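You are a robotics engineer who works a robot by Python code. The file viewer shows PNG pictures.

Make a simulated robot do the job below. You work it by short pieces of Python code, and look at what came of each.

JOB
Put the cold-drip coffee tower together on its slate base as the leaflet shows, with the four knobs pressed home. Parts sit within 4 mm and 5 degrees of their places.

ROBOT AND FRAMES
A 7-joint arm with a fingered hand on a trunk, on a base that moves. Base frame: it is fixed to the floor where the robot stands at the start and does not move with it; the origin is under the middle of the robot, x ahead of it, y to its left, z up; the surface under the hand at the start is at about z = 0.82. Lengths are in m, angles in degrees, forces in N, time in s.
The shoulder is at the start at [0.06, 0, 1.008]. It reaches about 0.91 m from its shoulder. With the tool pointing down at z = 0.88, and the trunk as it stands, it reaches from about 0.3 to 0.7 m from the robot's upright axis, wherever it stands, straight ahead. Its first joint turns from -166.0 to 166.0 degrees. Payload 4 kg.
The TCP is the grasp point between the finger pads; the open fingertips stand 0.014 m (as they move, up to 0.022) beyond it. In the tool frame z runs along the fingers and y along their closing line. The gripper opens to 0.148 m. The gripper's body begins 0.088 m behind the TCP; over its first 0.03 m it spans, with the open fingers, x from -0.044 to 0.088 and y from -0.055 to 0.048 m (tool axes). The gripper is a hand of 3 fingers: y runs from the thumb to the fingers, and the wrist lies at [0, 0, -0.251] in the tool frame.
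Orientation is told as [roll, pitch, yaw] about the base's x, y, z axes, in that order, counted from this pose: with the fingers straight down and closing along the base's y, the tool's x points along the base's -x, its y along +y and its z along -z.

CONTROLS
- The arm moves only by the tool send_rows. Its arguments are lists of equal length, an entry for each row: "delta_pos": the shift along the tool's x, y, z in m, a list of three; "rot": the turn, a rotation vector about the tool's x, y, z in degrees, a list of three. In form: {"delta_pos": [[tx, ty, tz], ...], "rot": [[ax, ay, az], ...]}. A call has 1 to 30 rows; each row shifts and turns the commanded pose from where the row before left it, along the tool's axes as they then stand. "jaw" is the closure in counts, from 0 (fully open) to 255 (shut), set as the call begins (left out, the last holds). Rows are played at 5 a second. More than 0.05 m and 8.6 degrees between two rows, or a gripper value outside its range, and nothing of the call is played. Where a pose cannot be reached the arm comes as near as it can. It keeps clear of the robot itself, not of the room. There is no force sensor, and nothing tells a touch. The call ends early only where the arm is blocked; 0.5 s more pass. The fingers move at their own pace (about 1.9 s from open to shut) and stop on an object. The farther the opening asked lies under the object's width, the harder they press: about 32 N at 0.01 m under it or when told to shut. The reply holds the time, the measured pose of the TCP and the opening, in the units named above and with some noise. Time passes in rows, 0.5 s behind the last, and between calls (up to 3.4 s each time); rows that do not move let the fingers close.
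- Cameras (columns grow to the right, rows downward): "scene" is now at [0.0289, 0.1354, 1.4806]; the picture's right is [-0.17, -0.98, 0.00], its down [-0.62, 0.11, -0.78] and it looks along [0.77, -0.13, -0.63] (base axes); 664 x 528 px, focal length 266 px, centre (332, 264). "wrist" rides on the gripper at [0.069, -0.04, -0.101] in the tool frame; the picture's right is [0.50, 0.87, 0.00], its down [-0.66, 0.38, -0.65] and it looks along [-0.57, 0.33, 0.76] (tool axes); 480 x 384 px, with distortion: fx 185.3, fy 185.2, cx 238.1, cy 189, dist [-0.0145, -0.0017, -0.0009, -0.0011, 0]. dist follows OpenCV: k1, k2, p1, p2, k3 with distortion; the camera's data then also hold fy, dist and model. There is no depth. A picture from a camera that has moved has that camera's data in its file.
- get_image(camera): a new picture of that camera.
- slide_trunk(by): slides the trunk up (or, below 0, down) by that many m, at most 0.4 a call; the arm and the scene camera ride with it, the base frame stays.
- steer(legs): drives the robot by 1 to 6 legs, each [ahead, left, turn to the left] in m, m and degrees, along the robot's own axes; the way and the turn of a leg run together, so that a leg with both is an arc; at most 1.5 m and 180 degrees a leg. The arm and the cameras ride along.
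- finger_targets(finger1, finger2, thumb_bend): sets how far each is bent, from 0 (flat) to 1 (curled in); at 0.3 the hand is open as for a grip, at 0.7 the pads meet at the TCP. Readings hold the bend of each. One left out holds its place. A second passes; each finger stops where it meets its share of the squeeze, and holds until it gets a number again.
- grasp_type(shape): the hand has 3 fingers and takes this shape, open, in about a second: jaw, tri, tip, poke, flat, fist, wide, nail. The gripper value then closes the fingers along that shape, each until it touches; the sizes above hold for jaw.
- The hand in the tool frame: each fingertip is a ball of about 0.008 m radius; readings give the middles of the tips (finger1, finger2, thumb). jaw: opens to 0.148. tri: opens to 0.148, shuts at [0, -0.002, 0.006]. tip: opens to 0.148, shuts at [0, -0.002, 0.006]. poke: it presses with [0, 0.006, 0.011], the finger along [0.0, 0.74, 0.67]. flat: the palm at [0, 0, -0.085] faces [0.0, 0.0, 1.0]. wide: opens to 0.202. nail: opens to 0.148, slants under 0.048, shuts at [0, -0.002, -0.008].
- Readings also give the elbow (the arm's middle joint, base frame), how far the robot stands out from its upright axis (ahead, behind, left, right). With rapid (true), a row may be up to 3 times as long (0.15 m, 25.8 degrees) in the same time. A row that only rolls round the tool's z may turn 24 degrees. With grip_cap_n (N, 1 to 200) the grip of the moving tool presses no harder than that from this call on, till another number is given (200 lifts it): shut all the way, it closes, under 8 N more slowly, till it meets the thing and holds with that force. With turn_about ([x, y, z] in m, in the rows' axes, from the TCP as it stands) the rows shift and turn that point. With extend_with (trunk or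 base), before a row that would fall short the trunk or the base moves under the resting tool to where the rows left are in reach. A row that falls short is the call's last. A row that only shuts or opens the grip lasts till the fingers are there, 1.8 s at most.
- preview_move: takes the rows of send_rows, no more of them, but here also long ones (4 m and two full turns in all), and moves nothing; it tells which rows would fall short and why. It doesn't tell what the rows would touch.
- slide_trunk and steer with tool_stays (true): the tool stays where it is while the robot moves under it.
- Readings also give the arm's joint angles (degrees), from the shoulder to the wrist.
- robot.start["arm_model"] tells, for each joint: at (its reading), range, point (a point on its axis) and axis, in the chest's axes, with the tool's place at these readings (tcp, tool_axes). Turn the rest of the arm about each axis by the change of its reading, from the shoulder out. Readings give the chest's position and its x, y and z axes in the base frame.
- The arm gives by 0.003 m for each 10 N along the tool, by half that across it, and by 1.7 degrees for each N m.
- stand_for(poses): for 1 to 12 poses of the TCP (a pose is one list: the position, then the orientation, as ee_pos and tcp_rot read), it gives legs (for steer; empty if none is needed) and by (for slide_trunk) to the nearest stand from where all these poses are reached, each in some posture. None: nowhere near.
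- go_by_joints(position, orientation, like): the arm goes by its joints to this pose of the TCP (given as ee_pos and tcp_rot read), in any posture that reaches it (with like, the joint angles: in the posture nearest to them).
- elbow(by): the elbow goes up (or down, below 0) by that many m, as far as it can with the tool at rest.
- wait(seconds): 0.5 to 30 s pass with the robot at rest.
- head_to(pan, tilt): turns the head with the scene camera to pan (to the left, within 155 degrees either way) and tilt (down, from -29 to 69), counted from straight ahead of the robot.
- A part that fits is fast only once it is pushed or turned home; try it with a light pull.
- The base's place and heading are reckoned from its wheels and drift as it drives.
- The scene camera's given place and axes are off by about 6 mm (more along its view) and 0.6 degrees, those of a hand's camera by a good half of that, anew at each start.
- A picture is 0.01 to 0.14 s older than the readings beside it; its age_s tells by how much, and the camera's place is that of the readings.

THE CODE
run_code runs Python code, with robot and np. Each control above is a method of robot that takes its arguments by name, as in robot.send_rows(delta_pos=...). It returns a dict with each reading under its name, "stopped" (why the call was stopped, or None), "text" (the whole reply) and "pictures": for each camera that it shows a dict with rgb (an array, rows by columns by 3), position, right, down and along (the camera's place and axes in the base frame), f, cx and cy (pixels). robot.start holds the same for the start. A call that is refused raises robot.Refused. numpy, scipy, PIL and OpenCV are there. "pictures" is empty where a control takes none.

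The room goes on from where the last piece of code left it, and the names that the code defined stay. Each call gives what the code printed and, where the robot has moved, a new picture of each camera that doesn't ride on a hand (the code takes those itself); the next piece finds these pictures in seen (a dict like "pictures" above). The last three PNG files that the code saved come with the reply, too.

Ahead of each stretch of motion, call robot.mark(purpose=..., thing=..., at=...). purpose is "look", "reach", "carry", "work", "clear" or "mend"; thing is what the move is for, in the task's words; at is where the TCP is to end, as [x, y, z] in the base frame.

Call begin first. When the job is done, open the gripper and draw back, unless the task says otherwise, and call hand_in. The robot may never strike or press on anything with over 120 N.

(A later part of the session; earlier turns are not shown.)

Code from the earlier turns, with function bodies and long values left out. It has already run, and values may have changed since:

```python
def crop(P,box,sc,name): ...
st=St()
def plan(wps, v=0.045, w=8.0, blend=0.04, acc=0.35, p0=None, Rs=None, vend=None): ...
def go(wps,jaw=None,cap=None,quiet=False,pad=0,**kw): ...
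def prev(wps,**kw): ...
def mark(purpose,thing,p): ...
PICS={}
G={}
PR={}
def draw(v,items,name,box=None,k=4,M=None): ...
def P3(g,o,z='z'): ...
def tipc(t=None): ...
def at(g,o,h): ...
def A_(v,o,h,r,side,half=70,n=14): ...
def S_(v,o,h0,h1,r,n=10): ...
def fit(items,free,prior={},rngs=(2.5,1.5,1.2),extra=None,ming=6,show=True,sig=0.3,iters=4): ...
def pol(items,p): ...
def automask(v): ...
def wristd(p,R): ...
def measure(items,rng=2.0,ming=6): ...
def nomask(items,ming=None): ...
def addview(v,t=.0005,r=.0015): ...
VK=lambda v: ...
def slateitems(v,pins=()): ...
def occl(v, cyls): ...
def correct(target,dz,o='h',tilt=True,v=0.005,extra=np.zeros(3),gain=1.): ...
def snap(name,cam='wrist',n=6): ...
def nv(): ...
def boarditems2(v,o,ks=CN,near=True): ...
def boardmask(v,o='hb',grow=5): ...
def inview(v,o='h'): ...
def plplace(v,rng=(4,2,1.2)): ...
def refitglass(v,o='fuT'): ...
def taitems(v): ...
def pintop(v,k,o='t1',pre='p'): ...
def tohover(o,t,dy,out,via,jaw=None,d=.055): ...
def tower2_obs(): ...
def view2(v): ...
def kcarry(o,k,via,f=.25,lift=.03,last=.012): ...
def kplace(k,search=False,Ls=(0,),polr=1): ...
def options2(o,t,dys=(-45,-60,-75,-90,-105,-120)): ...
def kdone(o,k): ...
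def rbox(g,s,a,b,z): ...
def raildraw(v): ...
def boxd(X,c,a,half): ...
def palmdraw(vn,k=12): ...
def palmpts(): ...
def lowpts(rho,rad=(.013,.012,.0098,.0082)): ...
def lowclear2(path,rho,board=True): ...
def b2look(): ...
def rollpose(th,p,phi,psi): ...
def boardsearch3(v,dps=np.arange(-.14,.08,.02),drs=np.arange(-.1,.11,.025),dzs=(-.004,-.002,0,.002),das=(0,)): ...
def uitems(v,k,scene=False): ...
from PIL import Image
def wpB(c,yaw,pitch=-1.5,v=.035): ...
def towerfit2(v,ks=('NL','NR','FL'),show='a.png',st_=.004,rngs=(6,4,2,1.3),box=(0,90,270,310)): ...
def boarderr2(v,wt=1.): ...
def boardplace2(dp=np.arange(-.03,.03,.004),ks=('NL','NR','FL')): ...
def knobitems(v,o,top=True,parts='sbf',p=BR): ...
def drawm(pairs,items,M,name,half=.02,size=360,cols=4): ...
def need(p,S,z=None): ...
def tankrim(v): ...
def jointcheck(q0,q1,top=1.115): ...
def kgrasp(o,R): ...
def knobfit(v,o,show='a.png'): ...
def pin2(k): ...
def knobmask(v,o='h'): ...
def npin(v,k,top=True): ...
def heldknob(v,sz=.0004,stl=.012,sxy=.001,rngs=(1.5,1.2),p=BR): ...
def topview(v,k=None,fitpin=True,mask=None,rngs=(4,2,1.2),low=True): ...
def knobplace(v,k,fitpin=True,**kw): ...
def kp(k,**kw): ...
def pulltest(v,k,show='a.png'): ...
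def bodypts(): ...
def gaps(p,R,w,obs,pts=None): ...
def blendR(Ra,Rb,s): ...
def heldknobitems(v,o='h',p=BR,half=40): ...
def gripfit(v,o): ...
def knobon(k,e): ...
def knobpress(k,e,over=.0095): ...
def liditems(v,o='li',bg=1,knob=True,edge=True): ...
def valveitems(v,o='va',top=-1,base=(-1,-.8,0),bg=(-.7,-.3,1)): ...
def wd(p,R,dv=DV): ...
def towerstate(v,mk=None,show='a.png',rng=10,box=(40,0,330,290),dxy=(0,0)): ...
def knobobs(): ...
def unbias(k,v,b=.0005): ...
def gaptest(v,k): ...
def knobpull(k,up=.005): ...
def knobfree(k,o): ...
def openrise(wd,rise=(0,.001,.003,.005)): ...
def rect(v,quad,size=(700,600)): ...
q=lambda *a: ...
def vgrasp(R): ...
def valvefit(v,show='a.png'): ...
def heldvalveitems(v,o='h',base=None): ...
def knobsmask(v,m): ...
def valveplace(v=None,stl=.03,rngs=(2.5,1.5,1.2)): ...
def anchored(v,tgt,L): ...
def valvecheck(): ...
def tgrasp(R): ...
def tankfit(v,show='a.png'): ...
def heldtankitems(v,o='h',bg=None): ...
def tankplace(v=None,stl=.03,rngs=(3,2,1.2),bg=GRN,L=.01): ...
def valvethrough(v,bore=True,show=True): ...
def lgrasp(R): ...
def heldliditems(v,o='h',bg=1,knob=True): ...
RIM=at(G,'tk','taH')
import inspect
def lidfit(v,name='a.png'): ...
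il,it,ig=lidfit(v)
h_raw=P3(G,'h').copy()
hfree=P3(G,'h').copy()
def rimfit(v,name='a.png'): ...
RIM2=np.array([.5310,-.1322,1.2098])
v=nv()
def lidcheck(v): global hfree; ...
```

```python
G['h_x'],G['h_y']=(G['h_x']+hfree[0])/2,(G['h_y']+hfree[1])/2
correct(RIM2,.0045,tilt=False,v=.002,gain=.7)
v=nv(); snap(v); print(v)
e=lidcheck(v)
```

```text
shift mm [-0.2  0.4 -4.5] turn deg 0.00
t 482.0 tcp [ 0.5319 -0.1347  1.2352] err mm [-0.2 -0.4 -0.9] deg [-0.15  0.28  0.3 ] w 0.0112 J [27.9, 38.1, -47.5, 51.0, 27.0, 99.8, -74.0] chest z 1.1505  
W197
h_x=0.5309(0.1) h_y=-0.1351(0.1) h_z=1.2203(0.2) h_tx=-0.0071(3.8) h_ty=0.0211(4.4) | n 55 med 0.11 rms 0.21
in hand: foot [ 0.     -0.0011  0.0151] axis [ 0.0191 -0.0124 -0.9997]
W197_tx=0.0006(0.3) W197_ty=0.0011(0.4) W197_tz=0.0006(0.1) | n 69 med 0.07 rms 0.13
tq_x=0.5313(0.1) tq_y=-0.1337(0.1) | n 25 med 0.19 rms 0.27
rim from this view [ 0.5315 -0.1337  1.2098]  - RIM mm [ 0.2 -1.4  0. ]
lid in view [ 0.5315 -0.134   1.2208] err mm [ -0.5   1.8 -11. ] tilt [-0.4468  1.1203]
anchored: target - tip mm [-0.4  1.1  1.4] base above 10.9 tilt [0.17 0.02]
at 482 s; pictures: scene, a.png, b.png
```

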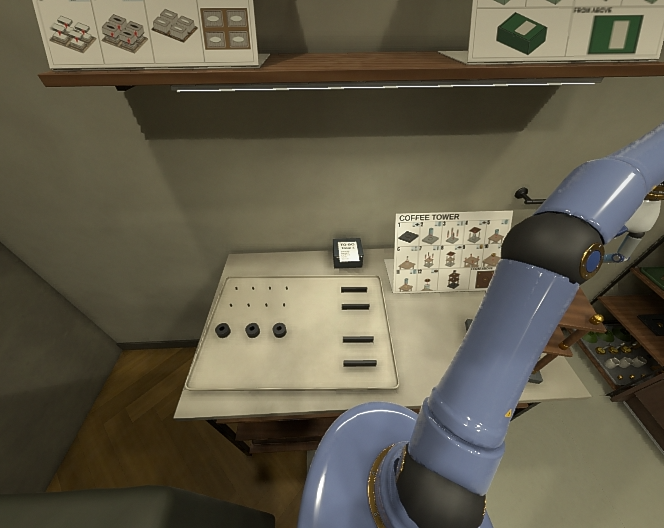

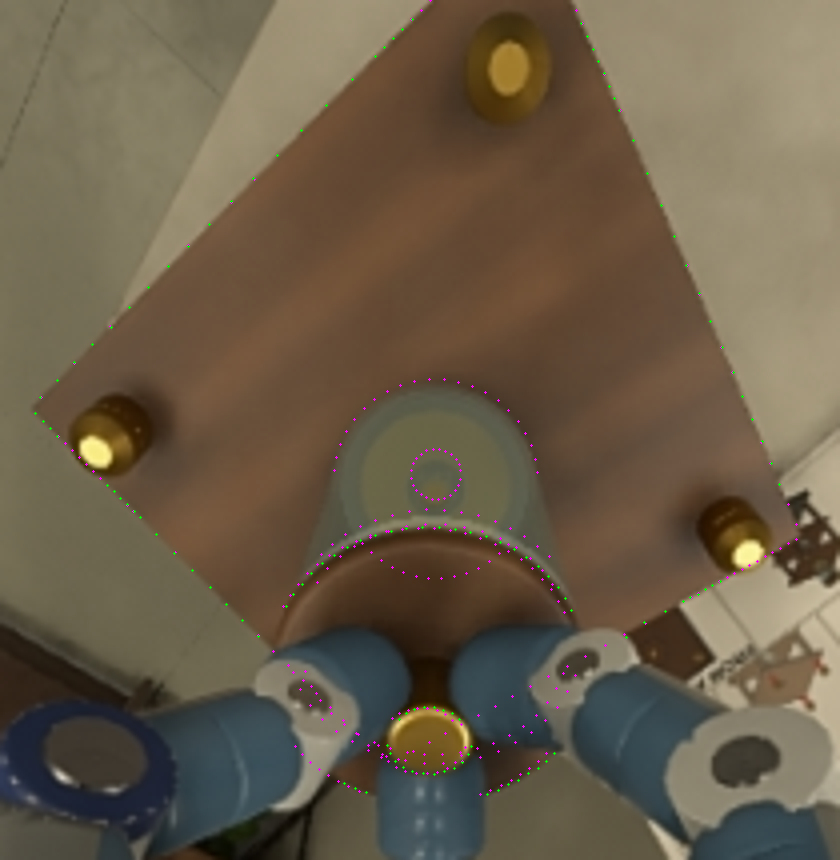

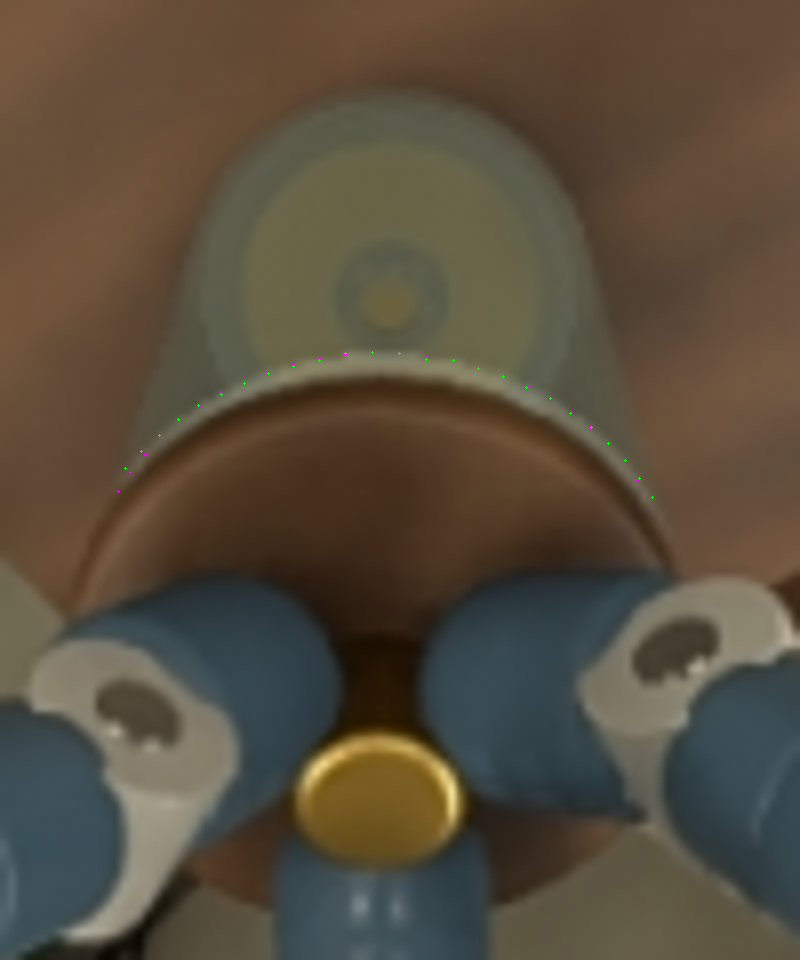

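```python
def glassfit(v,name=None):
    for a in('x','y','z','tx','ty'): G['tq_'+a]=G['tk_'+a]
    ir=nomask(pol(A_(v,'tq','taH','ta_r','near',55,26),-1)+A_(v,'tq',0.,'ta_rd','near',75,26),1.5)
    M=fit(ir,['tq_x','tq_y','tq_tx','tq_ty'],{},rngs=(2.5,1.5,1.2),ming=1.5,show=False)
    print(v,'foot',np.round((P3(G,'tq')-P3(G,'tk'))*1e3,1),'rim',np.round((at(G,'tq','taH')-RIM)*1e3,1),'tilt',np.degrees([G['tq_tx'],G['tq_ty']]).round(2))
    return draw(v,ir,name,(195,85,285,160),6,M)
ims=[glassfit(x) for x in('W194','W195','W196','W197')]
Image.fromarray(np.vstack([np.hstack(ims[:2]),np.hstack(ims[2:])])).save('a.png')
raw=[np.array(Image.fromarray(PICS[x]['rgb']).crop((205,88,275,148)).resize((630,540),Image.BICUBIC)).astype(float) for x in('W196','W197')]
Image.fromarray(np.clip((np.hstack(raw)-50)*2.6,0,255).astype(np.uint8)).save('b.png')
```

```text
W194 foot [ 0.8 -0.3  0. ] rim [-0.1  0.  -0. ] tilt [-0.47  0.28]
W195 foot [ 0.9 -0.3  0. ] rim [-0.3  0.  -0. ] tilt [-0.65  0.27]
W196 foot [ 0.6 -0.2  0. ] rim [-0.2 -0.1 -0. ] tilt [-0.38  0.11]
W197 foot [ 0.9 -1.3  0. ] rim [ 0.3 -1.4 -0. ] tilt [-0.25  0.02]
at 482 s; pictures: a.png, b.png
```

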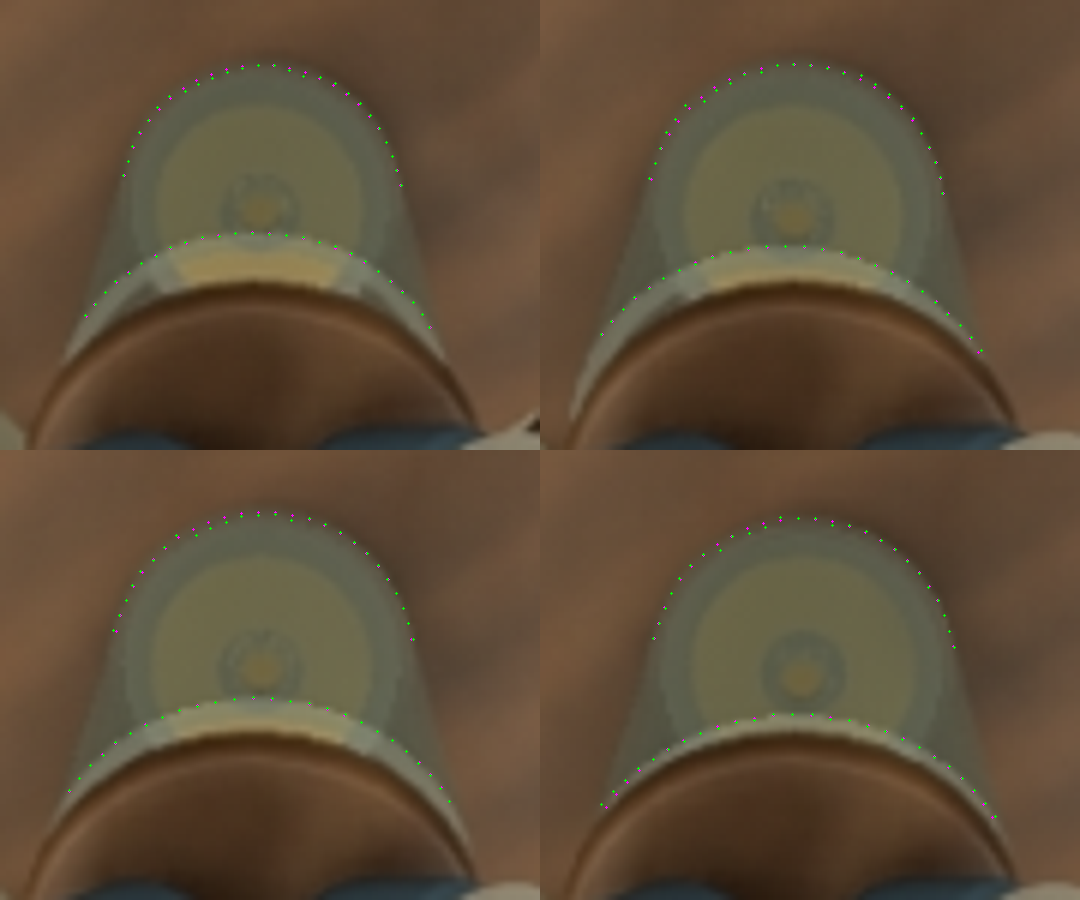

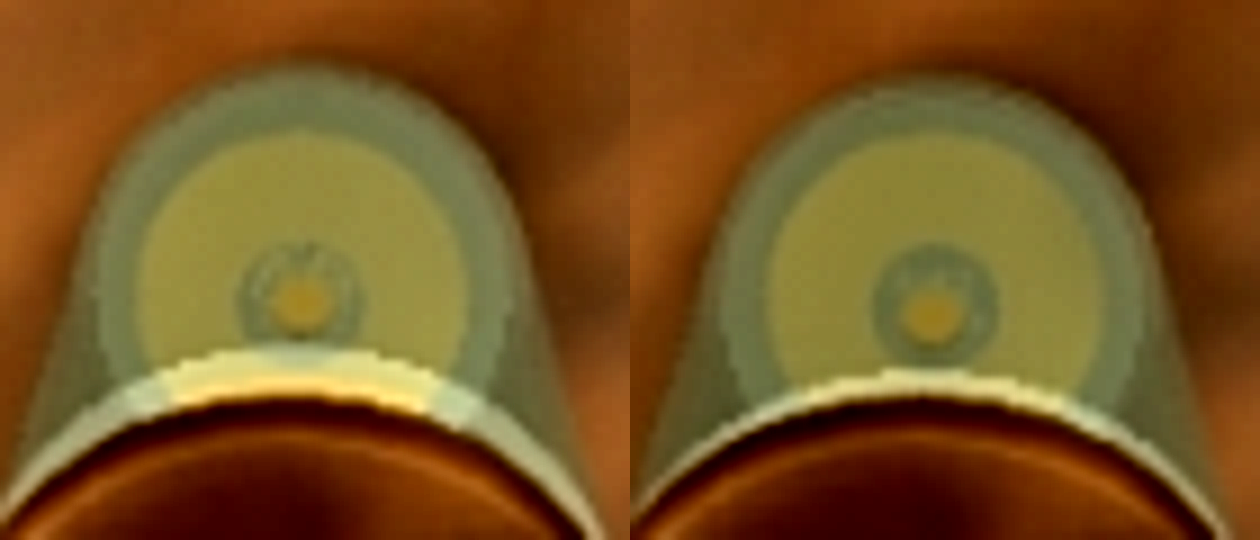

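```python
go([(st.p+[0,0,-.0052],None,.002)],acc=1)
v=nv(); snap(v); print(v)
il,it,ig=lidfit(v); inview(v); print('lid in view',P3(G,'h'),'above rim %.1f'%((G['h_z']-RIM[2])*1e3),'tilt',np.degrees([G['h_tx'],G['h_ty']]))
e=anchored(v,RIM2,.0123)
crop(PICS[v],(190,85,290,205),8,'b.png')
```

```text
t 483.1 tcp [ 0.5334 -0.1356  1.2309] err mm [ 1.4 -1.3  0. ] deg [-0.25  0.27  0.3 ] w 0.0112 J [27.7, 38.1, -47.4, 52.0, 26.9, 98.9, -74.2] chest z 1.1506  
W198
h_x=0.5311(0.1) h_y=-0.1362(0.1) h_z=1.2159(0.2) h_tx=-0.0027(3.8) h_ty=0.0108(4.3) | n 55 med 0.11 rms 0.24
in hand: foot [-0.0001 -0.0012  0.0152] axis [ 0.0067 -0.0106 -0.9999]
W198_tx=0.0005(0.3) W198_ty=0.0012(0.4) W198_tz=0.0004(0.1) | n 66 med 0.06 rms 0.11
lid in view [ 0.5316 -0.135   1.2163] above rim 6.5 tilt [-0.2315  0.4671]
anchored: target - tip mm [-0.6  2.   5.9] base above 6.4 tilt [0.16 0.05]
at 483 s; pictures: scene, a.png, b.png
```

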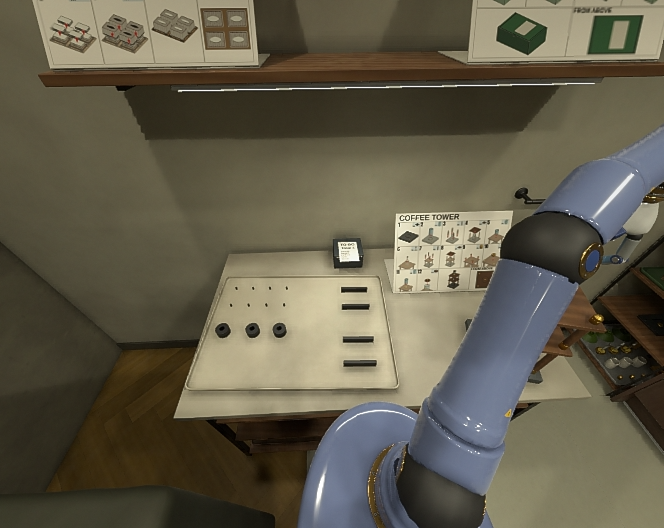

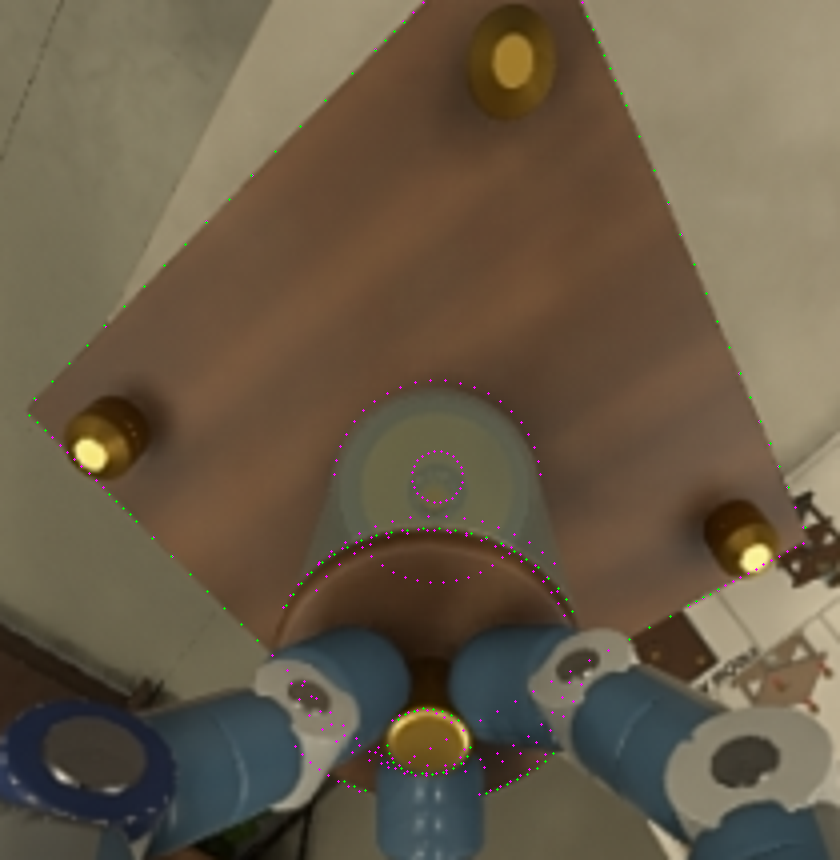

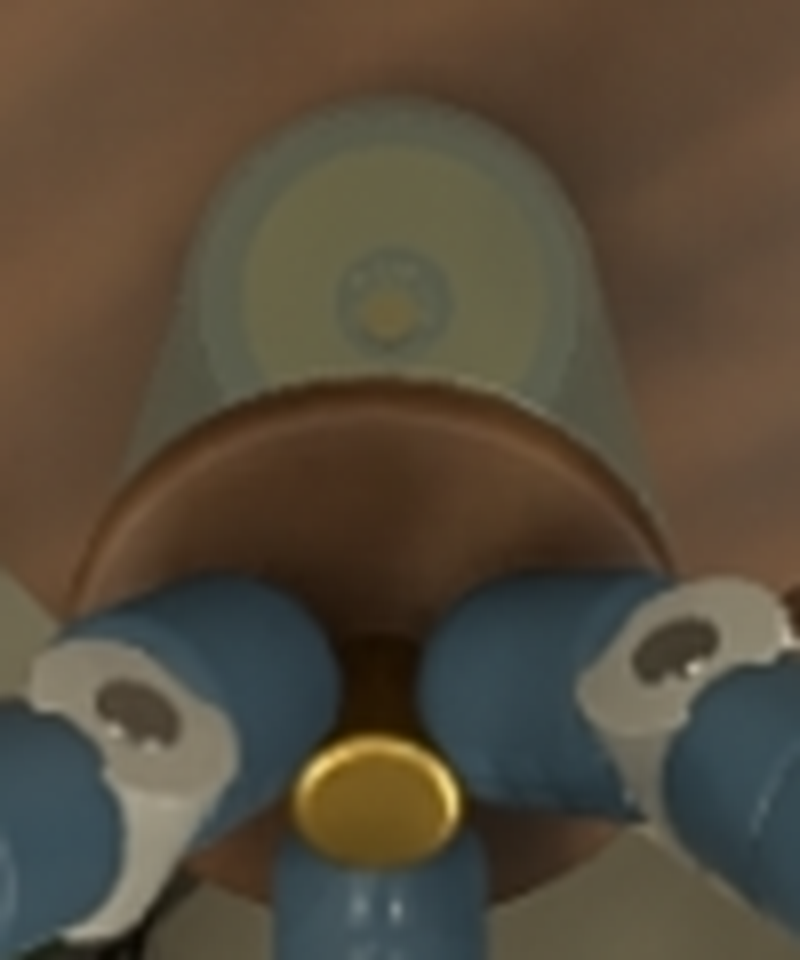

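```python
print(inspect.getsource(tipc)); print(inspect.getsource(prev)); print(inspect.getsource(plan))
for w in(.011,.016,.02,.025,.031,.04,.06): print(w,np.round(tipc(w),4).tolist())
print(st.r['fingertips'], st.p, st.mp)
print(st.R)
```

```text
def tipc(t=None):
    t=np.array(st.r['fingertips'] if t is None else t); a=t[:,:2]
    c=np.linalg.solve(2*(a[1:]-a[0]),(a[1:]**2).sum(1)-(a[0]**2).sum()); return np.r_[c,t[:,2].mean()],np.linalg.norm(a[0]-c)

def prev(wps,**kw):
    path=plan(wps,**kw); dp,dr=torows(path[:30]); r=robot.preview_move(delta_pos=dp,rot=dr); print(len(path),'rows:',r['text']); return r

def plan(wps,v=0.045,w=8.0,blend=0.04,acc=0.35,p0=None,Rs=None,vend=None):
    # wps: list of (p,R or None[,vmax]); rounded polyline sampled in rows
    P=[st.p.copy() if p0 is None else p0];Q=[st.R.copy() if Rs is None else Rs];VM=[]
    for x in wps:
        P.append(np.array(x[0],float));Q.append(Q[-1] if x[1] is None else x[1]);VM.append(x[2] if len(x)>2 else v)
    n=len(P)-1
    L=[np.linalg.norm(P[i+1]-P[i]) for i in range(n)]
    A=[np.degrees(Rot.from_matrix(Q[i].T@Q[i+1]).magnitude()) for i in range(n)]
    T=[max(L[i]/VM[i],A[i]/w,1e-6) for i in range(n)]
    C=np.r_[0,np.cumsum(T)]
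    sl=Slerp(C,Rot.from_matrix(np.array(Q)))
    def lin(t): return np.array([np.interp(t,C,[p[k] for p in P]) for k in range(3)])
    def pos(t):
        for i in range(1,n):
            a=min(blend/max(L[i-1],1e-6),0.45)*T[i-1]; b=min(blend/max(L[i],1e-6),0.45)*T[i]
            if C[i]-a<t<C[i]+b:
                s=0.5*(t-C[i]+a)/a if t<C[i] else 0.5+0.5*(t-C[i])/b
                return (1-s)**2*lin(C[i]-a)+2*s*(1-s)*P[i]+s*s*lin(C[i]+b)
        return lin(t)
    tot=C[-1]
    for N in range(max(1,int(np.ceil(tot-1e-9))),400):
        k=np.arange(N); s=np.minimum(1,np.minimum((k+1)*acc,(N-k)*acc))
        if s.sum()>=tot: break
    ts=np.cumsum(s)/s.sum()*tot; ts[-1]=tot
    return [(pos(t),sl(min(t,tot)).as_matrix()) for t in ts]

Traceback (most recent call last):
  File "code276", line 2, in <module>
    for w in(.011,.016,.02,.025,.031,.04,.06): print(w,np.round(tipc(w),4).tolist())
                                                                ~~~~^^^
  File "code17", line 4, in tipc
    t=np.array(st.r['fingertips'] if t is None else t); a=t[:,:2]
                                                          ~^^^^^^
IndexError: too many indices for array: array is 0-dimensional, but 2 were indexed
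at 483 s; pictures: none, as the robot has not moved
```

```python
print(st.r['fingertips'], st.p, st.mp); print(st.R)
print(type(st.log[-1]), list(st.log[-1].keys()) if isinstance(st.log[-1],dict) else st.log[-1])
rows=[]
for r in st.log[-140:]:
    try:
        t=np.array(r['fingertips']); c,rad=tipc(t); rows.append((round(rad*2-.016,3),round(t[:,2].max(),4),round(t[:,2].min(),4)))
    except Exception as ex: pass
print(sorted(set(rows)))
```

```text
[[0.0108, 0.0057, 0.0058], [-0.0108, 0.0062, 0.0064], [0.0008, -0.0144, 0.0065]] [ 0.532  -0.1342  1.2309] [ 0.5324 -0.1358  1.2311]
[[-0.1772  0.9842 -0.0047]
 [ 0.9842  0.1771 -0.0026]
 [-0.0018 -0.0051 -1.    ]]
<class 'dict'> ['stopped', 'time_s', 'ee_pos', 'tcp_rot', 'width', 'shape', 'bend', 'fingertips', 'joint angles', 'elbow', "joints allow a turn about the tool's z of", 'trunk travel left (down, up)', 'robot x, y, heading', 'stands out', 'chest position', 'chest axes', 'head pan, tilt']
[(np.float64(0.008), np.float64(0.0062), np.float64(0.0055)), (np.float64(0.008), np.float64(0.0062), np.float64(0.0058)), (np.float64(0.009), np.float64(0.0051), np.float64(0.0035)), (np.float64(0.009), np.float64(0.0051), np.float64(0.0044)), (np.float64(0.009), np.float64(0.0062), np.float64(0.0049)), (np.float64(0.01), np.float64(0.0048), np.float64(0.0043)), (np.float64(0.01), np.float64(0.0053), np.float64(0.0039)), (np.float64(0.01), np.float64(0.0056), np.float64(0.0049)), (np.float64(0.01), np.float64(0.0065), np.float64(0.0052)), (np.float64(0.01), np.float64(0.0065), np.float64(0.0058)), (np.float64(0.011), np.float64(0.0063), np.float64(0.0054)), (np.float64(0.011), np.float64(0.0065), np.float64(0.0049)), (np.float64(0.011), np.float64(0.0065), np.float64(0.0053)), (np.float64(0.011), np.float64(0.0065), np.float64(0.0054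)), (np.float64(0.012), np.float64(0.0056), np.float64(0.0043)), (np.float64(0.012), np.float64(0.0058), np.float64(0.0047)), (np.float64(0.012), np.float64(0.0059), np.float64(0.005)), (np.float64(0.012), np.float64(0.006), np.float64(0.0039)), (np.float64(0.012), np.float64(0.006), np.float64(0.0059)), (np.float64(0.012), np.float64(0.0065), np.float64(0.0055)), (np.float64(0.012), np.float64(0.0065), np.float64(0.0056)), (np.float64(0.012), np.float64(0.0066), np.float64(0.0058)), (np.float64(0.013), np.float64(0.0054), np.float64(0.005)), (np.float64(0.013), np.float64(0.0056), np.float64(0.0043)), (np.float64(0.013), np.float64(0.0056), np.float64(0.0046)), (np.float64(0.013), np.float64(0.0056), np.float64(0.005)), (np.float64(0.013), np.float64(0.0056), np.float64(0.0051)), (np.float64(0.013), np.float64(0.0056), np.float64(0.0053)), (np.float64(0.013), np.float64(0.0057), np.float64(0.0051)), (np.float64(0.013), np.float64(0.0059), np.float64(0.0051)), (np.float64(0.013), np.float64(0.0061), np.float64(0.0046)), (np.float64(0.013), np.float64(0.0062), np.float64(0.0058)), (np.float64(0.013), np.float64(0.0063), np.float64(0.0051)), (np.float64(0.013), np.float64(0.0063), np.float64(0.0056)), (np.float64(0.013), np.float64(0.0063), np.float64(0.0058)), (np.float64(0.013), np.float64(0.0063), np.float64(0.0059)), (np.float64(0.013), np.float64(0.0067), np.float64(0.0047)), (np.float64(0.014), np.float64(0.0055), np.float64(0.0037)), (np.float64(0.021), np.float64(0.0074), np.float64(0.0062)), (np.float64(0.024), np.float64(0.0062), np.float64(0.0057)), (np.float64(0.027), np.float64(0.0051), np.float64(0.0041)), (np.float64(0.027), np.float64(0.0071), np.float64(0.0063)), (np.float64(0.029), np.float64(0.0067), np.float64(0.0058)), (np.float64(0.03), np.float64(0.006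), np.float64(0.0054)), (np.float64(0.03), np.float64(0.0061), np.float64(0.0061)), (np.float64(0.03), np.float64(0.0065), np.float64(0.006)), (np.float64(0.031), np.float64(0.0063), np.float64(0.0055)), (np.float64(0.033), np.float64(0.0064), np.float64(0.0056)), (np.float64(0.035), np.float64(0.0068), np.float64(0.0063)), (np.float64(0.036), np.float64(0.0064), np.float64(0.0042)), (np.float64(0.036), np.float64(0.0064), np.float64(0.0053)), (np.float64(0.036), np.float64(0.0065), np.float64(0.0044)), (np.float64(0.036), np.float64(0.0067), np.float64(0.0059)), (np.float64(0.037), np.float64(0.0059), np.float64(0.0051)), (np.float64(0.037), np.float64(0.0059), np.float64(0.0053)), (np.float64(0.037), np.float64(0.0059), np.float64(0.0057)), (np.float64(0.037), np.float64(0.0061), np.float64(0.0051)), (np.float64(0.037), np.float64(0.0062), np.float64(0.0057)), (np.float64(0.037), np.float64(0.0064), np.float64(0.0062)), (np.float64(0.037), np.float64(0.0065), np.float64(0.0055)), (np.float64(0.038), np.float64(0.0054), np.float64(0.0044)), (np.float64(0.038), np.float64(0.006), np.float64(0.0055)), (np.float64(0.038), np.float64(0.0068), np.float64(0.0057)), (np.float64(0.041), np.float64(0.0064), np.float64(0.0052)), (np.float64(0.045), np.float64(0.0059), np.float64(0.0051)), (np.float64(0.045), np.float64(0.0063), np.float64(0.0057)), (np.float64(0.046), np.float64(0.006), np.float64(0.0055)), (np.float64(0.046), np.float64(0.006), np.float64(0.0057)), (np.float64(0.052), np.float64(0.0058), np.float64(0.0048)), (np.float64(0.052), np.float64(0.006), np.float64(0.0052)), (np.float64(0.053), np.float64(0.0058), np.float64(0.0048)), (np.float64(0.053), np.float64(0.0061), np.float64(0.005)), (np.float64(0.062), np.float64(0.0061), np.float64(0.0055)), (np.float64(0.066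), np.float64(0.0064), np.float64(0.0057)), (np.float64(0.067), np.float64(0.0064), np.float64(0.0057)), (np.float64(0.067), np.float64(0.0065), np.float64(0.0057)), (np.float64(0.071), np.float64(0.006), np.float64(0.0058)), (np.float64(0.071), np.float64(0.0061), np.float64(-0.0024)), (np.float64(0.071), np.float64(0.0061), np.float64(0.0058)), (np.float64(0.071), np.float64(0.0073), np.float64(0.0058)), (np.float64(0.072), np.float64(0.0064), np.float64(0.0058)), (np.float64(0.072), np.float64(0.0066), np.float64(0.0061)), (np.float64(0.072), np.float64(0.0076), np.float64(0.0059)), (np.float64(0.074), np.float64(0.0066), np.float64(0.0059)), (np.float64(0.077), np.float64(0.0061), np.float64(0.0046)), (np.float64(0.077), np.float64(0.0062), np.float64(0.0056)), (np.float64(0.077), np.float64(0.0064), np.float64(-0.0053)), (np.float64(0.077), np.float64(0.0064), np.float64(-0.0043)), (np.float64(0.078), np.float64(0.006), np.float64(-0.0043))]
at 483 s; pictures: none, as the robot has not moved
```

```python
LID=P3(G,'h').copy()
mark('clear','lid',np.array([.50,.20,1.29]))
openrise(.031,rise=(.001,.002,.004,.006))
v=nv(); snap(v); print(v)
crop(PICS[v],(130,0,340,235),4,'a.png')
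```

```text
t 484.3 tcp [ 0.5337 -0.1348  1.2356] err mm [ 1.6 -0.6 -1.3] deg [-0.25  0.27  0.3 ] w 0.0294 J [27.3, 38.6, -49.3, 50.8, 28.2, 100.2, -74.5] chest z 1.1504  
[[0.0204, 0.0114, 0.0052], [-0.0202, 0.0109, 0.0061], [0.0002, -0.0225, 0.0062]]
W199
at 484 s; pictures: scene, a.png
```

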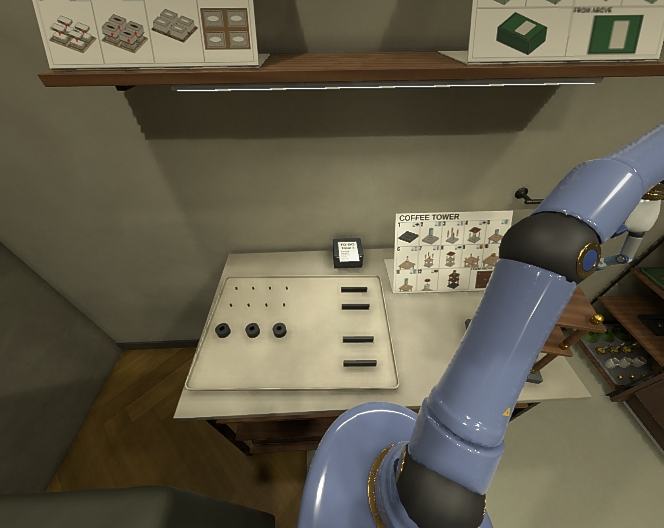

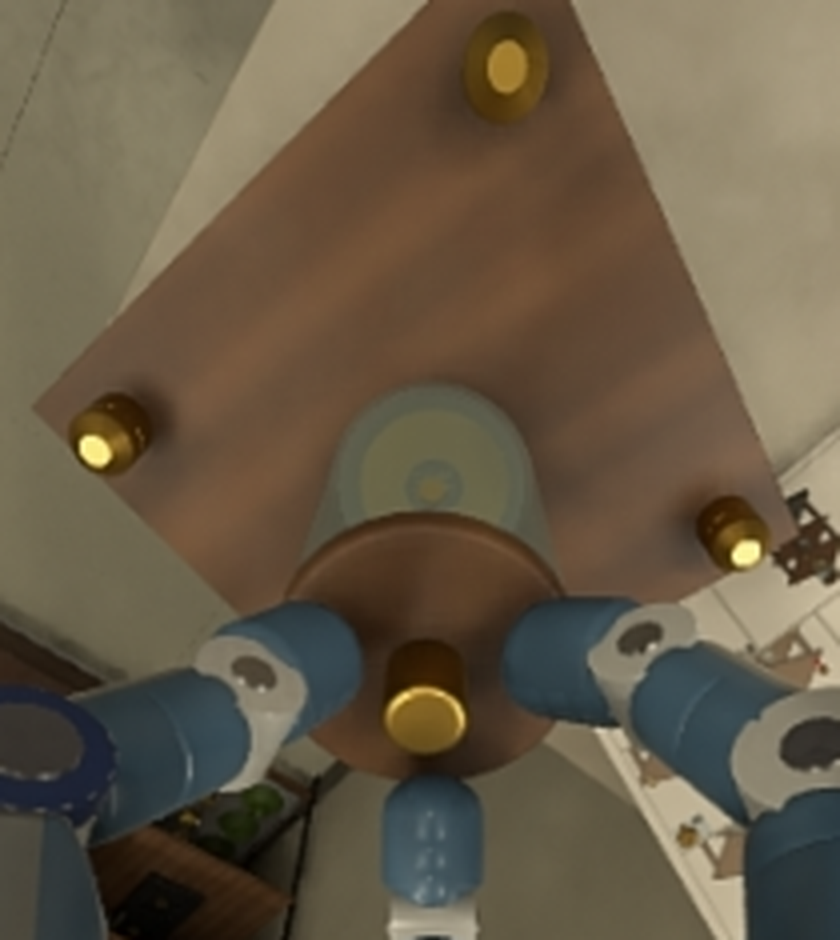

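```python
for a,x in zip(('x','y','z','tx','ty'),(.5316,-.135,1.2163,0,0)): G['lq_'+a]=x
mk=knobsmask(v,occl(v,[(P3(G,'tk'),P3(G,'lq'),.032)]))
it,M2=topview(v,None,mask=mk)
il=heldliditems(v,'lq'); L5=['lq_'+a for a in('x','y','z','tx','ty')]
M=fit(il,L5,{'lq_z':(1.2163,.002),'lq_tx':(0,.03),'lq_ty':(0,.03)},rngs=(2.5,1.5,1.2),ming=3)
print('lid - tower centre mm',np.round((P3(G,'lq')[:2]-[.5321,-.134])*1e3,1),'above rim %.1f'%((G['lq_z']-RIM[2])*1e3),'tilt',np.degrees([G['lq_tx'],G['lq_ty']]).round(2))
draw(v,il+it,'a.png',(130,0,340,235),4,M+M2)
p0=st.p.copy()
wp=[(p0+[0,0,.05],None,.02),(np.array([.50,.16,1.29]),None)]
prev(wp); print(wristd(wp[0][0],st.R),wristd(wp[1][0],st.R))
```

```text
W199_tx=0.0002(0.3) W199_ty=0.0017(0.4) W199_tz=0.0009(0.2) | n 64 med 0.07 rms 0.10
lq_x=0.5306(0.1) lq_y=-0.1336(0.1) lq_z=1.2164(0.2) lq_tx=-0.0073(4.0) lq_ty=0.0100(4.4) | n 58 med 0.12 rms 0.24
lid - tower centre mm [-1.5  0.4] above rim 6.6 tilt [-0.42  0.57]
11 rows: every row is in reach
fingertips at the last pose, as now bent (base frame): [[0.538, -0.022, 1.283], [0.53, -0.061, 1.283], [0.5, -0.035, 1.283]]
0.6543602898634207 0.5099405440062117
at 484 s; pictures: scene, a.png
```

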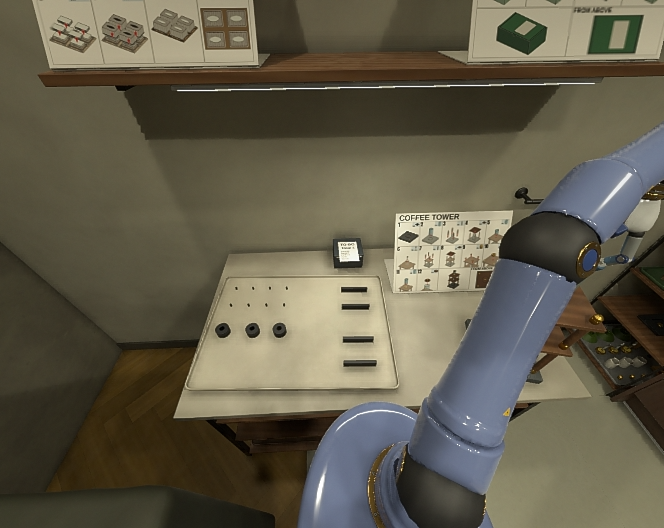

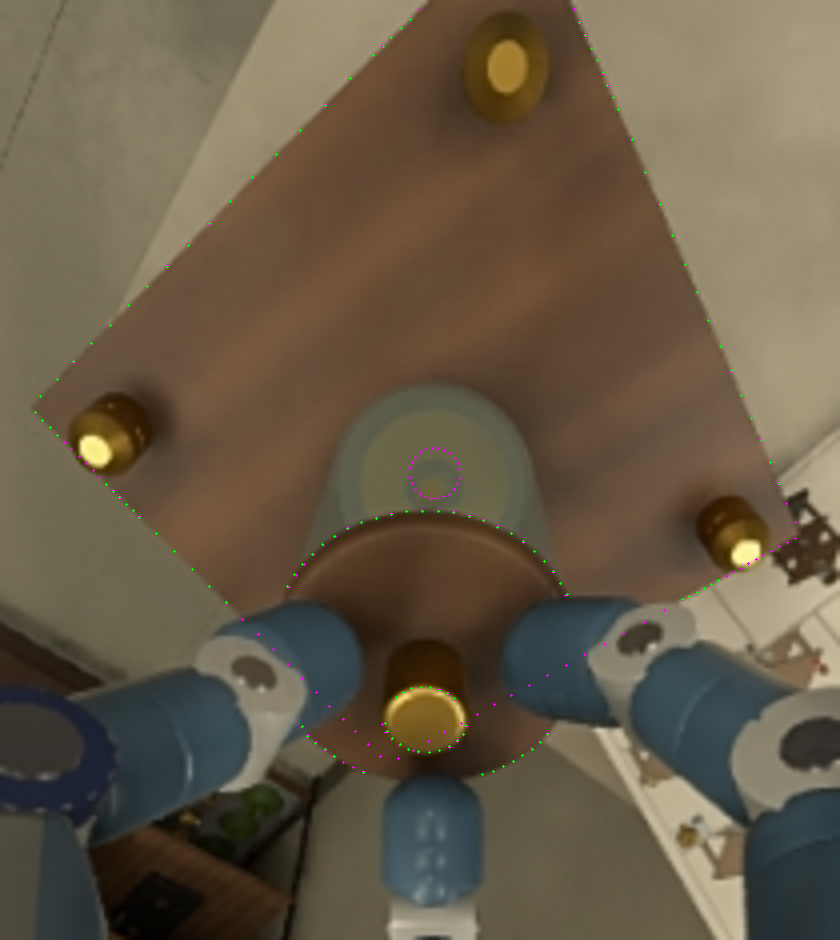

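```python
go([(p0+[0,.002,.04],None,.02)],acc=.6)
v1=nv(); snap(v1)
go([(st.p+[-.003,.06,.012],None),(np.array([.50,.16,1.28]),None)],jaw=0)
v=nv(); snap(v); S='S_end'; snap(S,'scene'); print(v1,v)
crop(PICS[v1],(0,0,480,384),2,'a.png'); crop(PICS[v],(0,0,480,384),2.2,'b.png'); crop(PICS[S],(424,190,664,430),4,'c.png')
```

```text
t 485.2 tcp [ 0.5323 -0.1363  1.2745] err mm [ 0.3 -4.1 -2.4] deg [-0.27  0.36  0.3 ] w 0.0295 J [33.0, 40.8, -47.5, 37.3, 30.1, 109.5, -72.0] chest z 1.1504  
t 487.5 tcp [0.4984 0.1555 1.2759] err mm [-1.6 -4.5 -4.1] deg [-0.2  -0.03  0.3 ] w 0.1463 J [-25.6, -7.4, -40.2, 94.8, -5.0, 91.0, -24.9] chest z 1.1502  
W200 W201
at 487 s; pictures: scene, a.png, b.png, c.png
```

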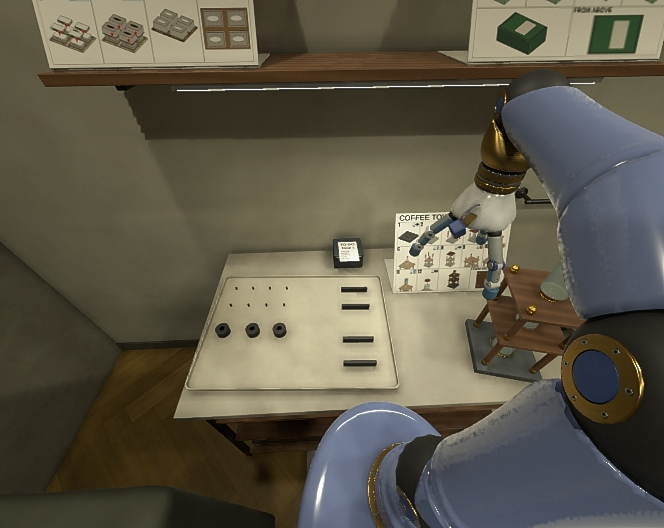

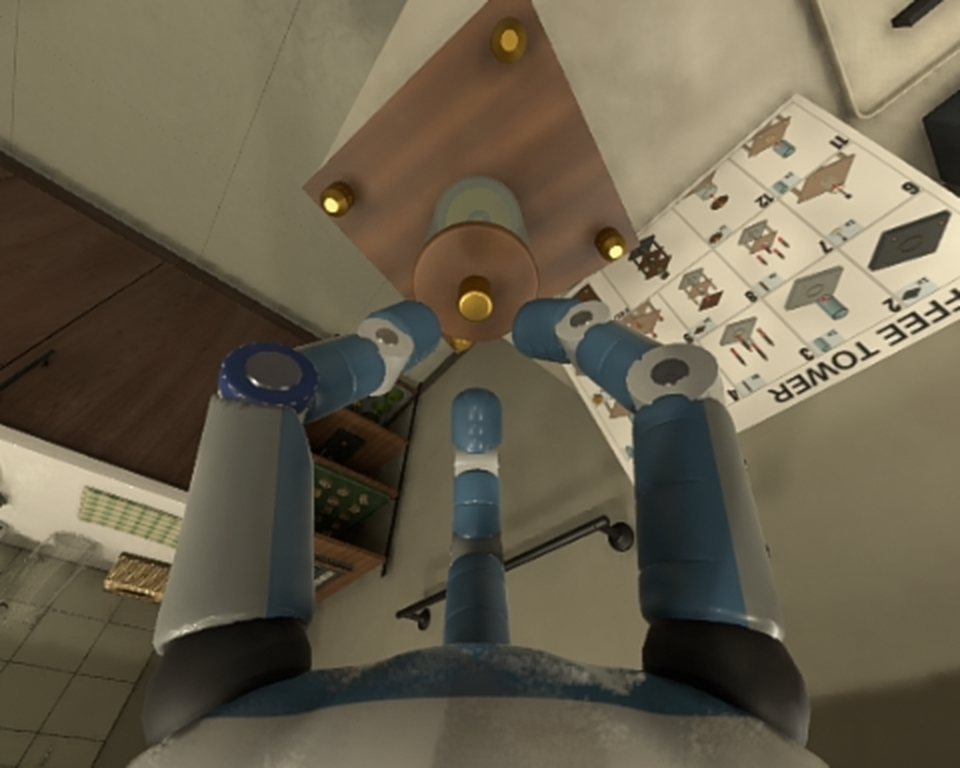

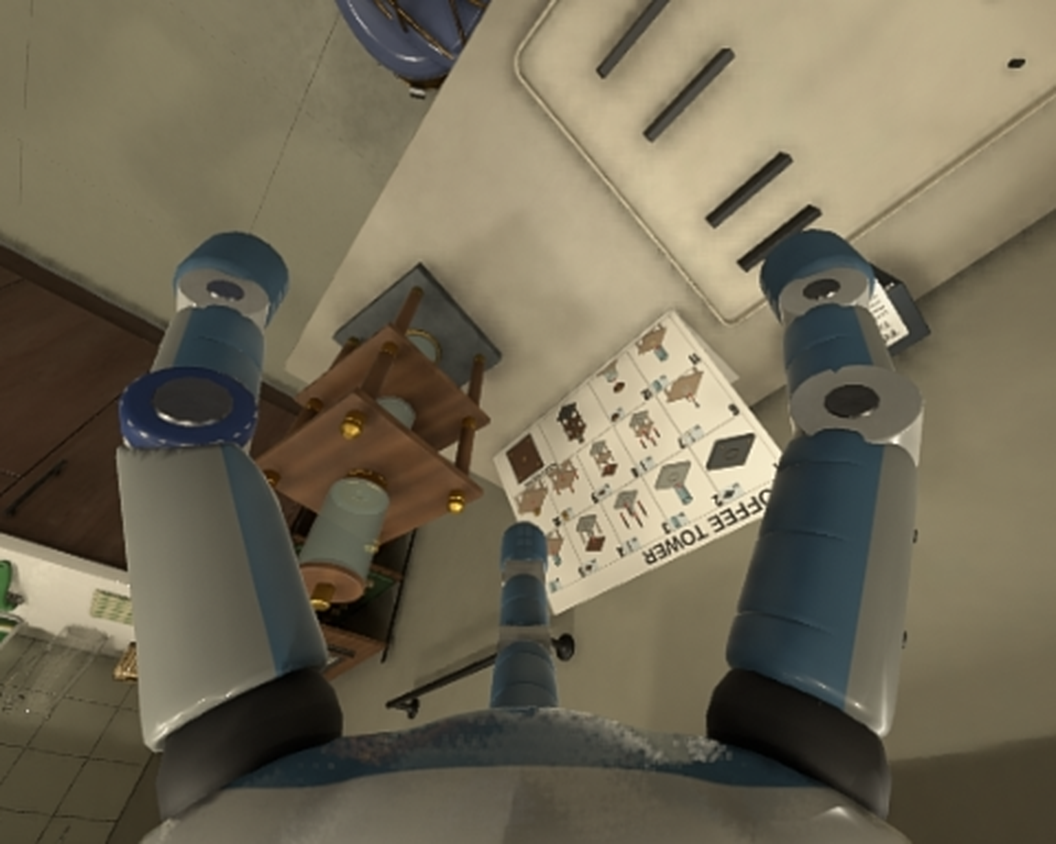

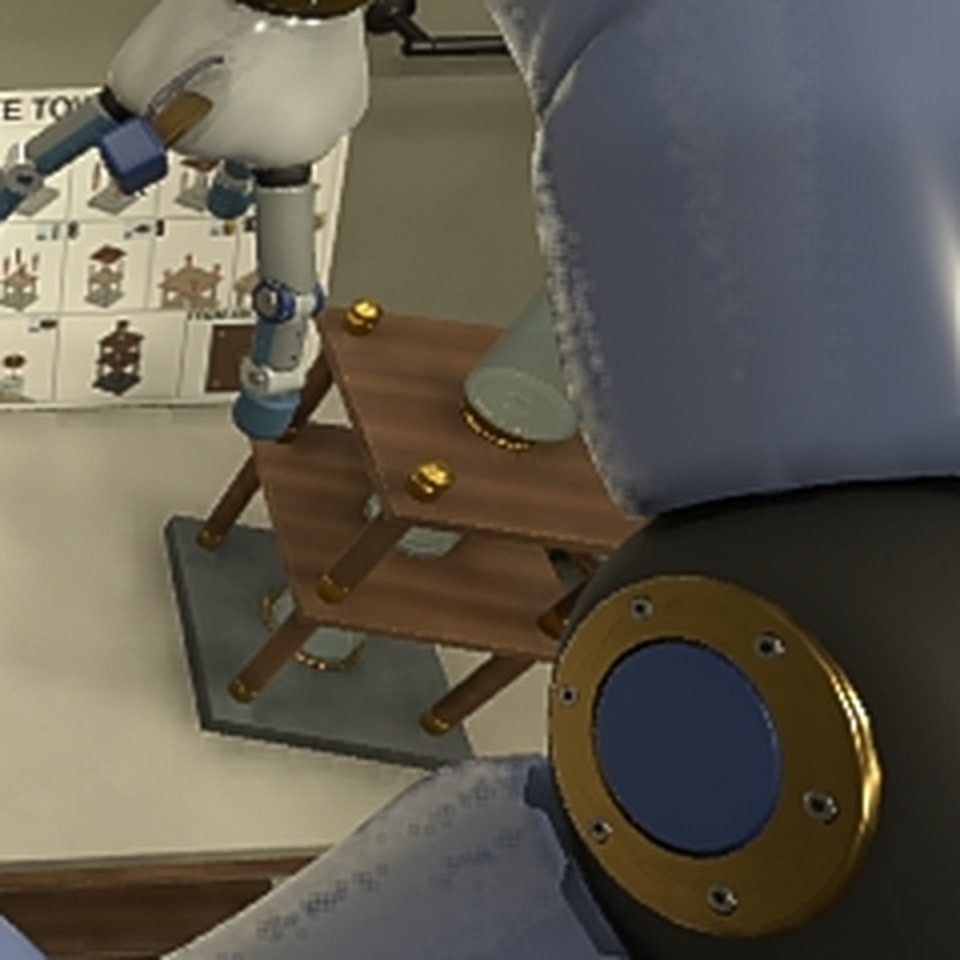

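```python
P=PICS[v]; automask(v); m0=P['mask'].copy()
gm=occl(v,[(P3(G,'tk'),P3(G,'lq'),.032)])
mk2=knobsmask(v,gm)
# view on slate + boards
P['mask']=mk2; i2=boarditems2(v,'t2',ks=())
addview(v,.003,.004)
M=fit(i2,VK(v),PR,rngs=(5,3,1.5),ming=3,show=VK(v)[:3])
P['mask']=mk2|boardmask(v,'t2',4); i1=boarditems2(v,'t1',ks=()); M1=measure(i1,2,3)
P['mask']=P['mask']|boardmask(v,'t1',4); sl=slateitems(v); Ms=measure(sl,2,3); P['mask']=m0
ig=S_(v,'tk',.005,.08,'ta_r',10)+A_(v,'lq',0.,'li_r','far',85,16)+A_(v,'lq','li_t','li_r','near',80,16)
draw(v,i2+i1+sl+ig,'a.png',(100,105,245,290),5,M+M1+Ms)
im=Image.fromarray(PICS[v]['rgb']).crop((90,100,260,300)).resize((850,1000),Image.LANCZOS).rotate(200,Image.BICUBIC,expand=False); Image.fromarray(np.clip(np.array(im).astype(float)*1.5,0,255).astype(np.uint8)).save('b.png')
```

```text
W201_tx=0.0015(0.9) W201_ty=0.0023(0.8) W201_tz=0.0015(1.1) | n 104 med 0.21 rms 0.57
at 487 s; pictures: a.png, b.png
```

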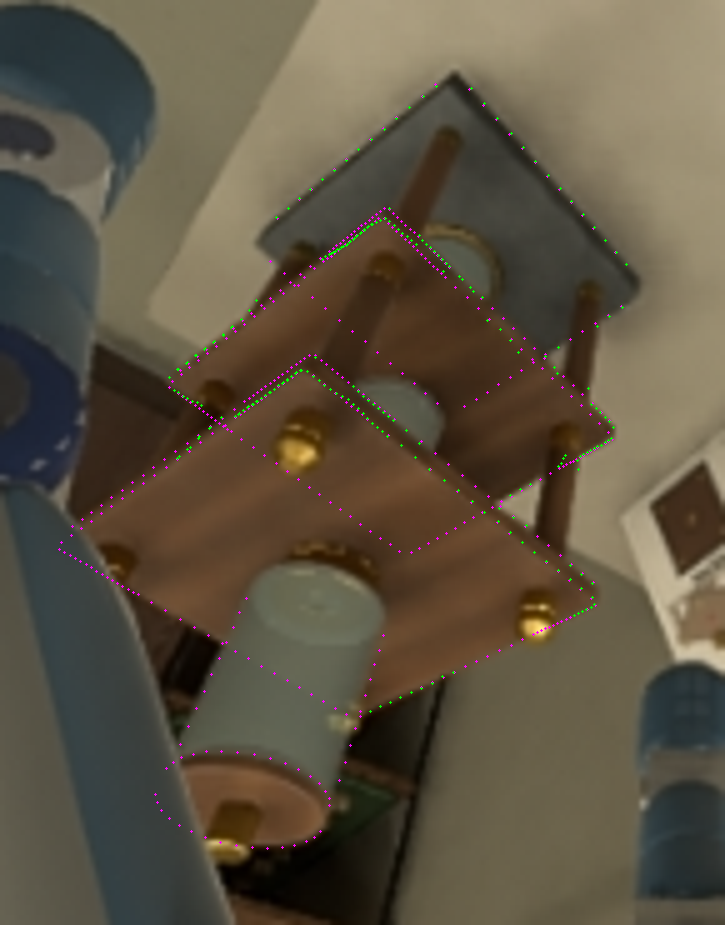

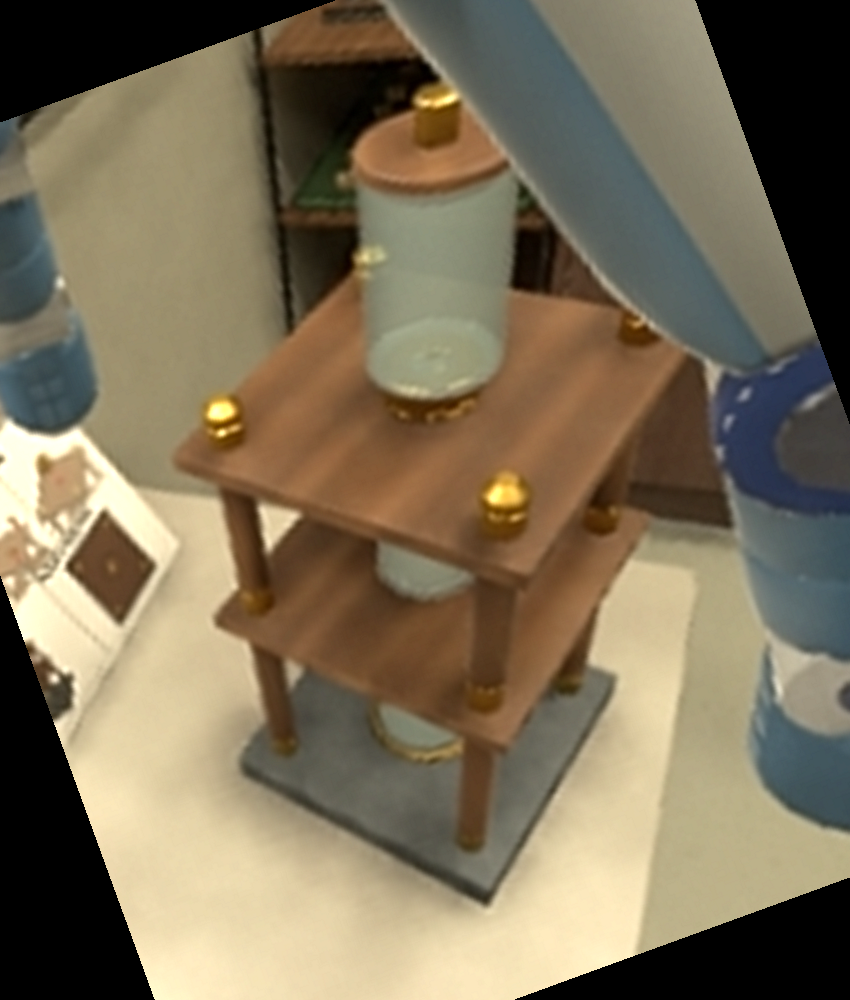

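```python
for a in('x','y','z','a','tx','ty'): G['tt_'+a]=G['t2_'+a]; G['tu_'+a]=G['t1_'+a]
def hide(items,polys):
    return items
P['mask']=m0
# wrist: joint fit, slate fixed, boards free, with occlusion masks stored per pass
def masked(items,mask):
    P['mask']=mask; return measure(items,1.5,3)
addview(v,.003,.004)
mA=mk2; mB=mk2|boardmask(v,'t2',5); mC=mB|boardmask(v,'t1',5)
P['mask']=mC; fit(slateitems(v),VK(v),PR,rngs=(4,2,1.2),ming=4,show=VK(v)[:3])
P['mask']=mB; fit(boarditems2(v,'tu',ks=()),['tu_x','tu_y','tu_a'],{},rngs=(2.5,1.5,1.2),ming=3,show=False)
P['mask']=mA; fit(boarditems2(v,'tt',ks=()),['tt_x','tt_y','tt_a'],{},rngs=(2.5,1.5,1.2),ming=3,show=False)
P['mask']=m0
sc=np.array([G['sl_x'],G['sl_y']])
print('slate',sc,'yaw',np.degrees([G['sl_a'],G['tu_a'],G['tt_a']]).round(2))
print('this view: lower board - slate',np.round((P3(G,'tu')[:2]-sc)*1e3,1),'top board - slate',np.round((P3(G,'tt')[:2]-sc)*1e3,1))
print('earlier close fits: lower',np.round((P3(G,'t1')[:2]-sc)*1e3,1),'top',np.round((P3(G,'t2')[:2]-sc)*1e3,1),'lid',np.round((P3(G,'lq')[:2]-sc)*1e3,1))
print([k for k in PICS if not k.startswith('W')][:60])
im=Image.fromarray(PICS[v]['rgb']).crop((215,130,365,290)).resize((900,960),Image.LANCZOS).rotate(150,Image.BICUBIC); im.save('a.png')
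draw(S,slateitems(S)+boarditems2(S,'t1',ks=())+boarditems2(S,'t2',ks=()),'b.png',(450,250,600,395),6)
```

```text
W201_tx=0.0004(1.7) W201_ty=0.0010(1.7) W201_tz=-0.0008(1.9) | n 31 med 0.03 rms 0.07
slate [ 0.5321 -0.1339] yaw [-13.7  -14.53 -13.77]
this view: lower board - slate [-1.3 -0.4] top board - slate [-0.1  0.6]
earlier close fits: lower [0. 0.] top [ 0.2 -0. ] lid [-1.5  0.3]
['S2', 'S3', 'S4', 'S5', 'S0', 'S15', 'S16', 'S17', 'S21', 'S26', 'S36', 'S44', 'S51', 'S58', 'S59', 'S60', 'S_b1', 'S_b2', 'S_a1', 'S_a2', 'S_a3', 'S_a4', 'S_a5', 'S_a6', 'S_a7', 'S_a8', 'S_a9', 'S_c1', 'S_c2', 'S_c3', 'S_a10', 'S_a11', 'S_a12', 'S_d1', 'S_end']
at 487 s; pictures: a.png, b.png
```

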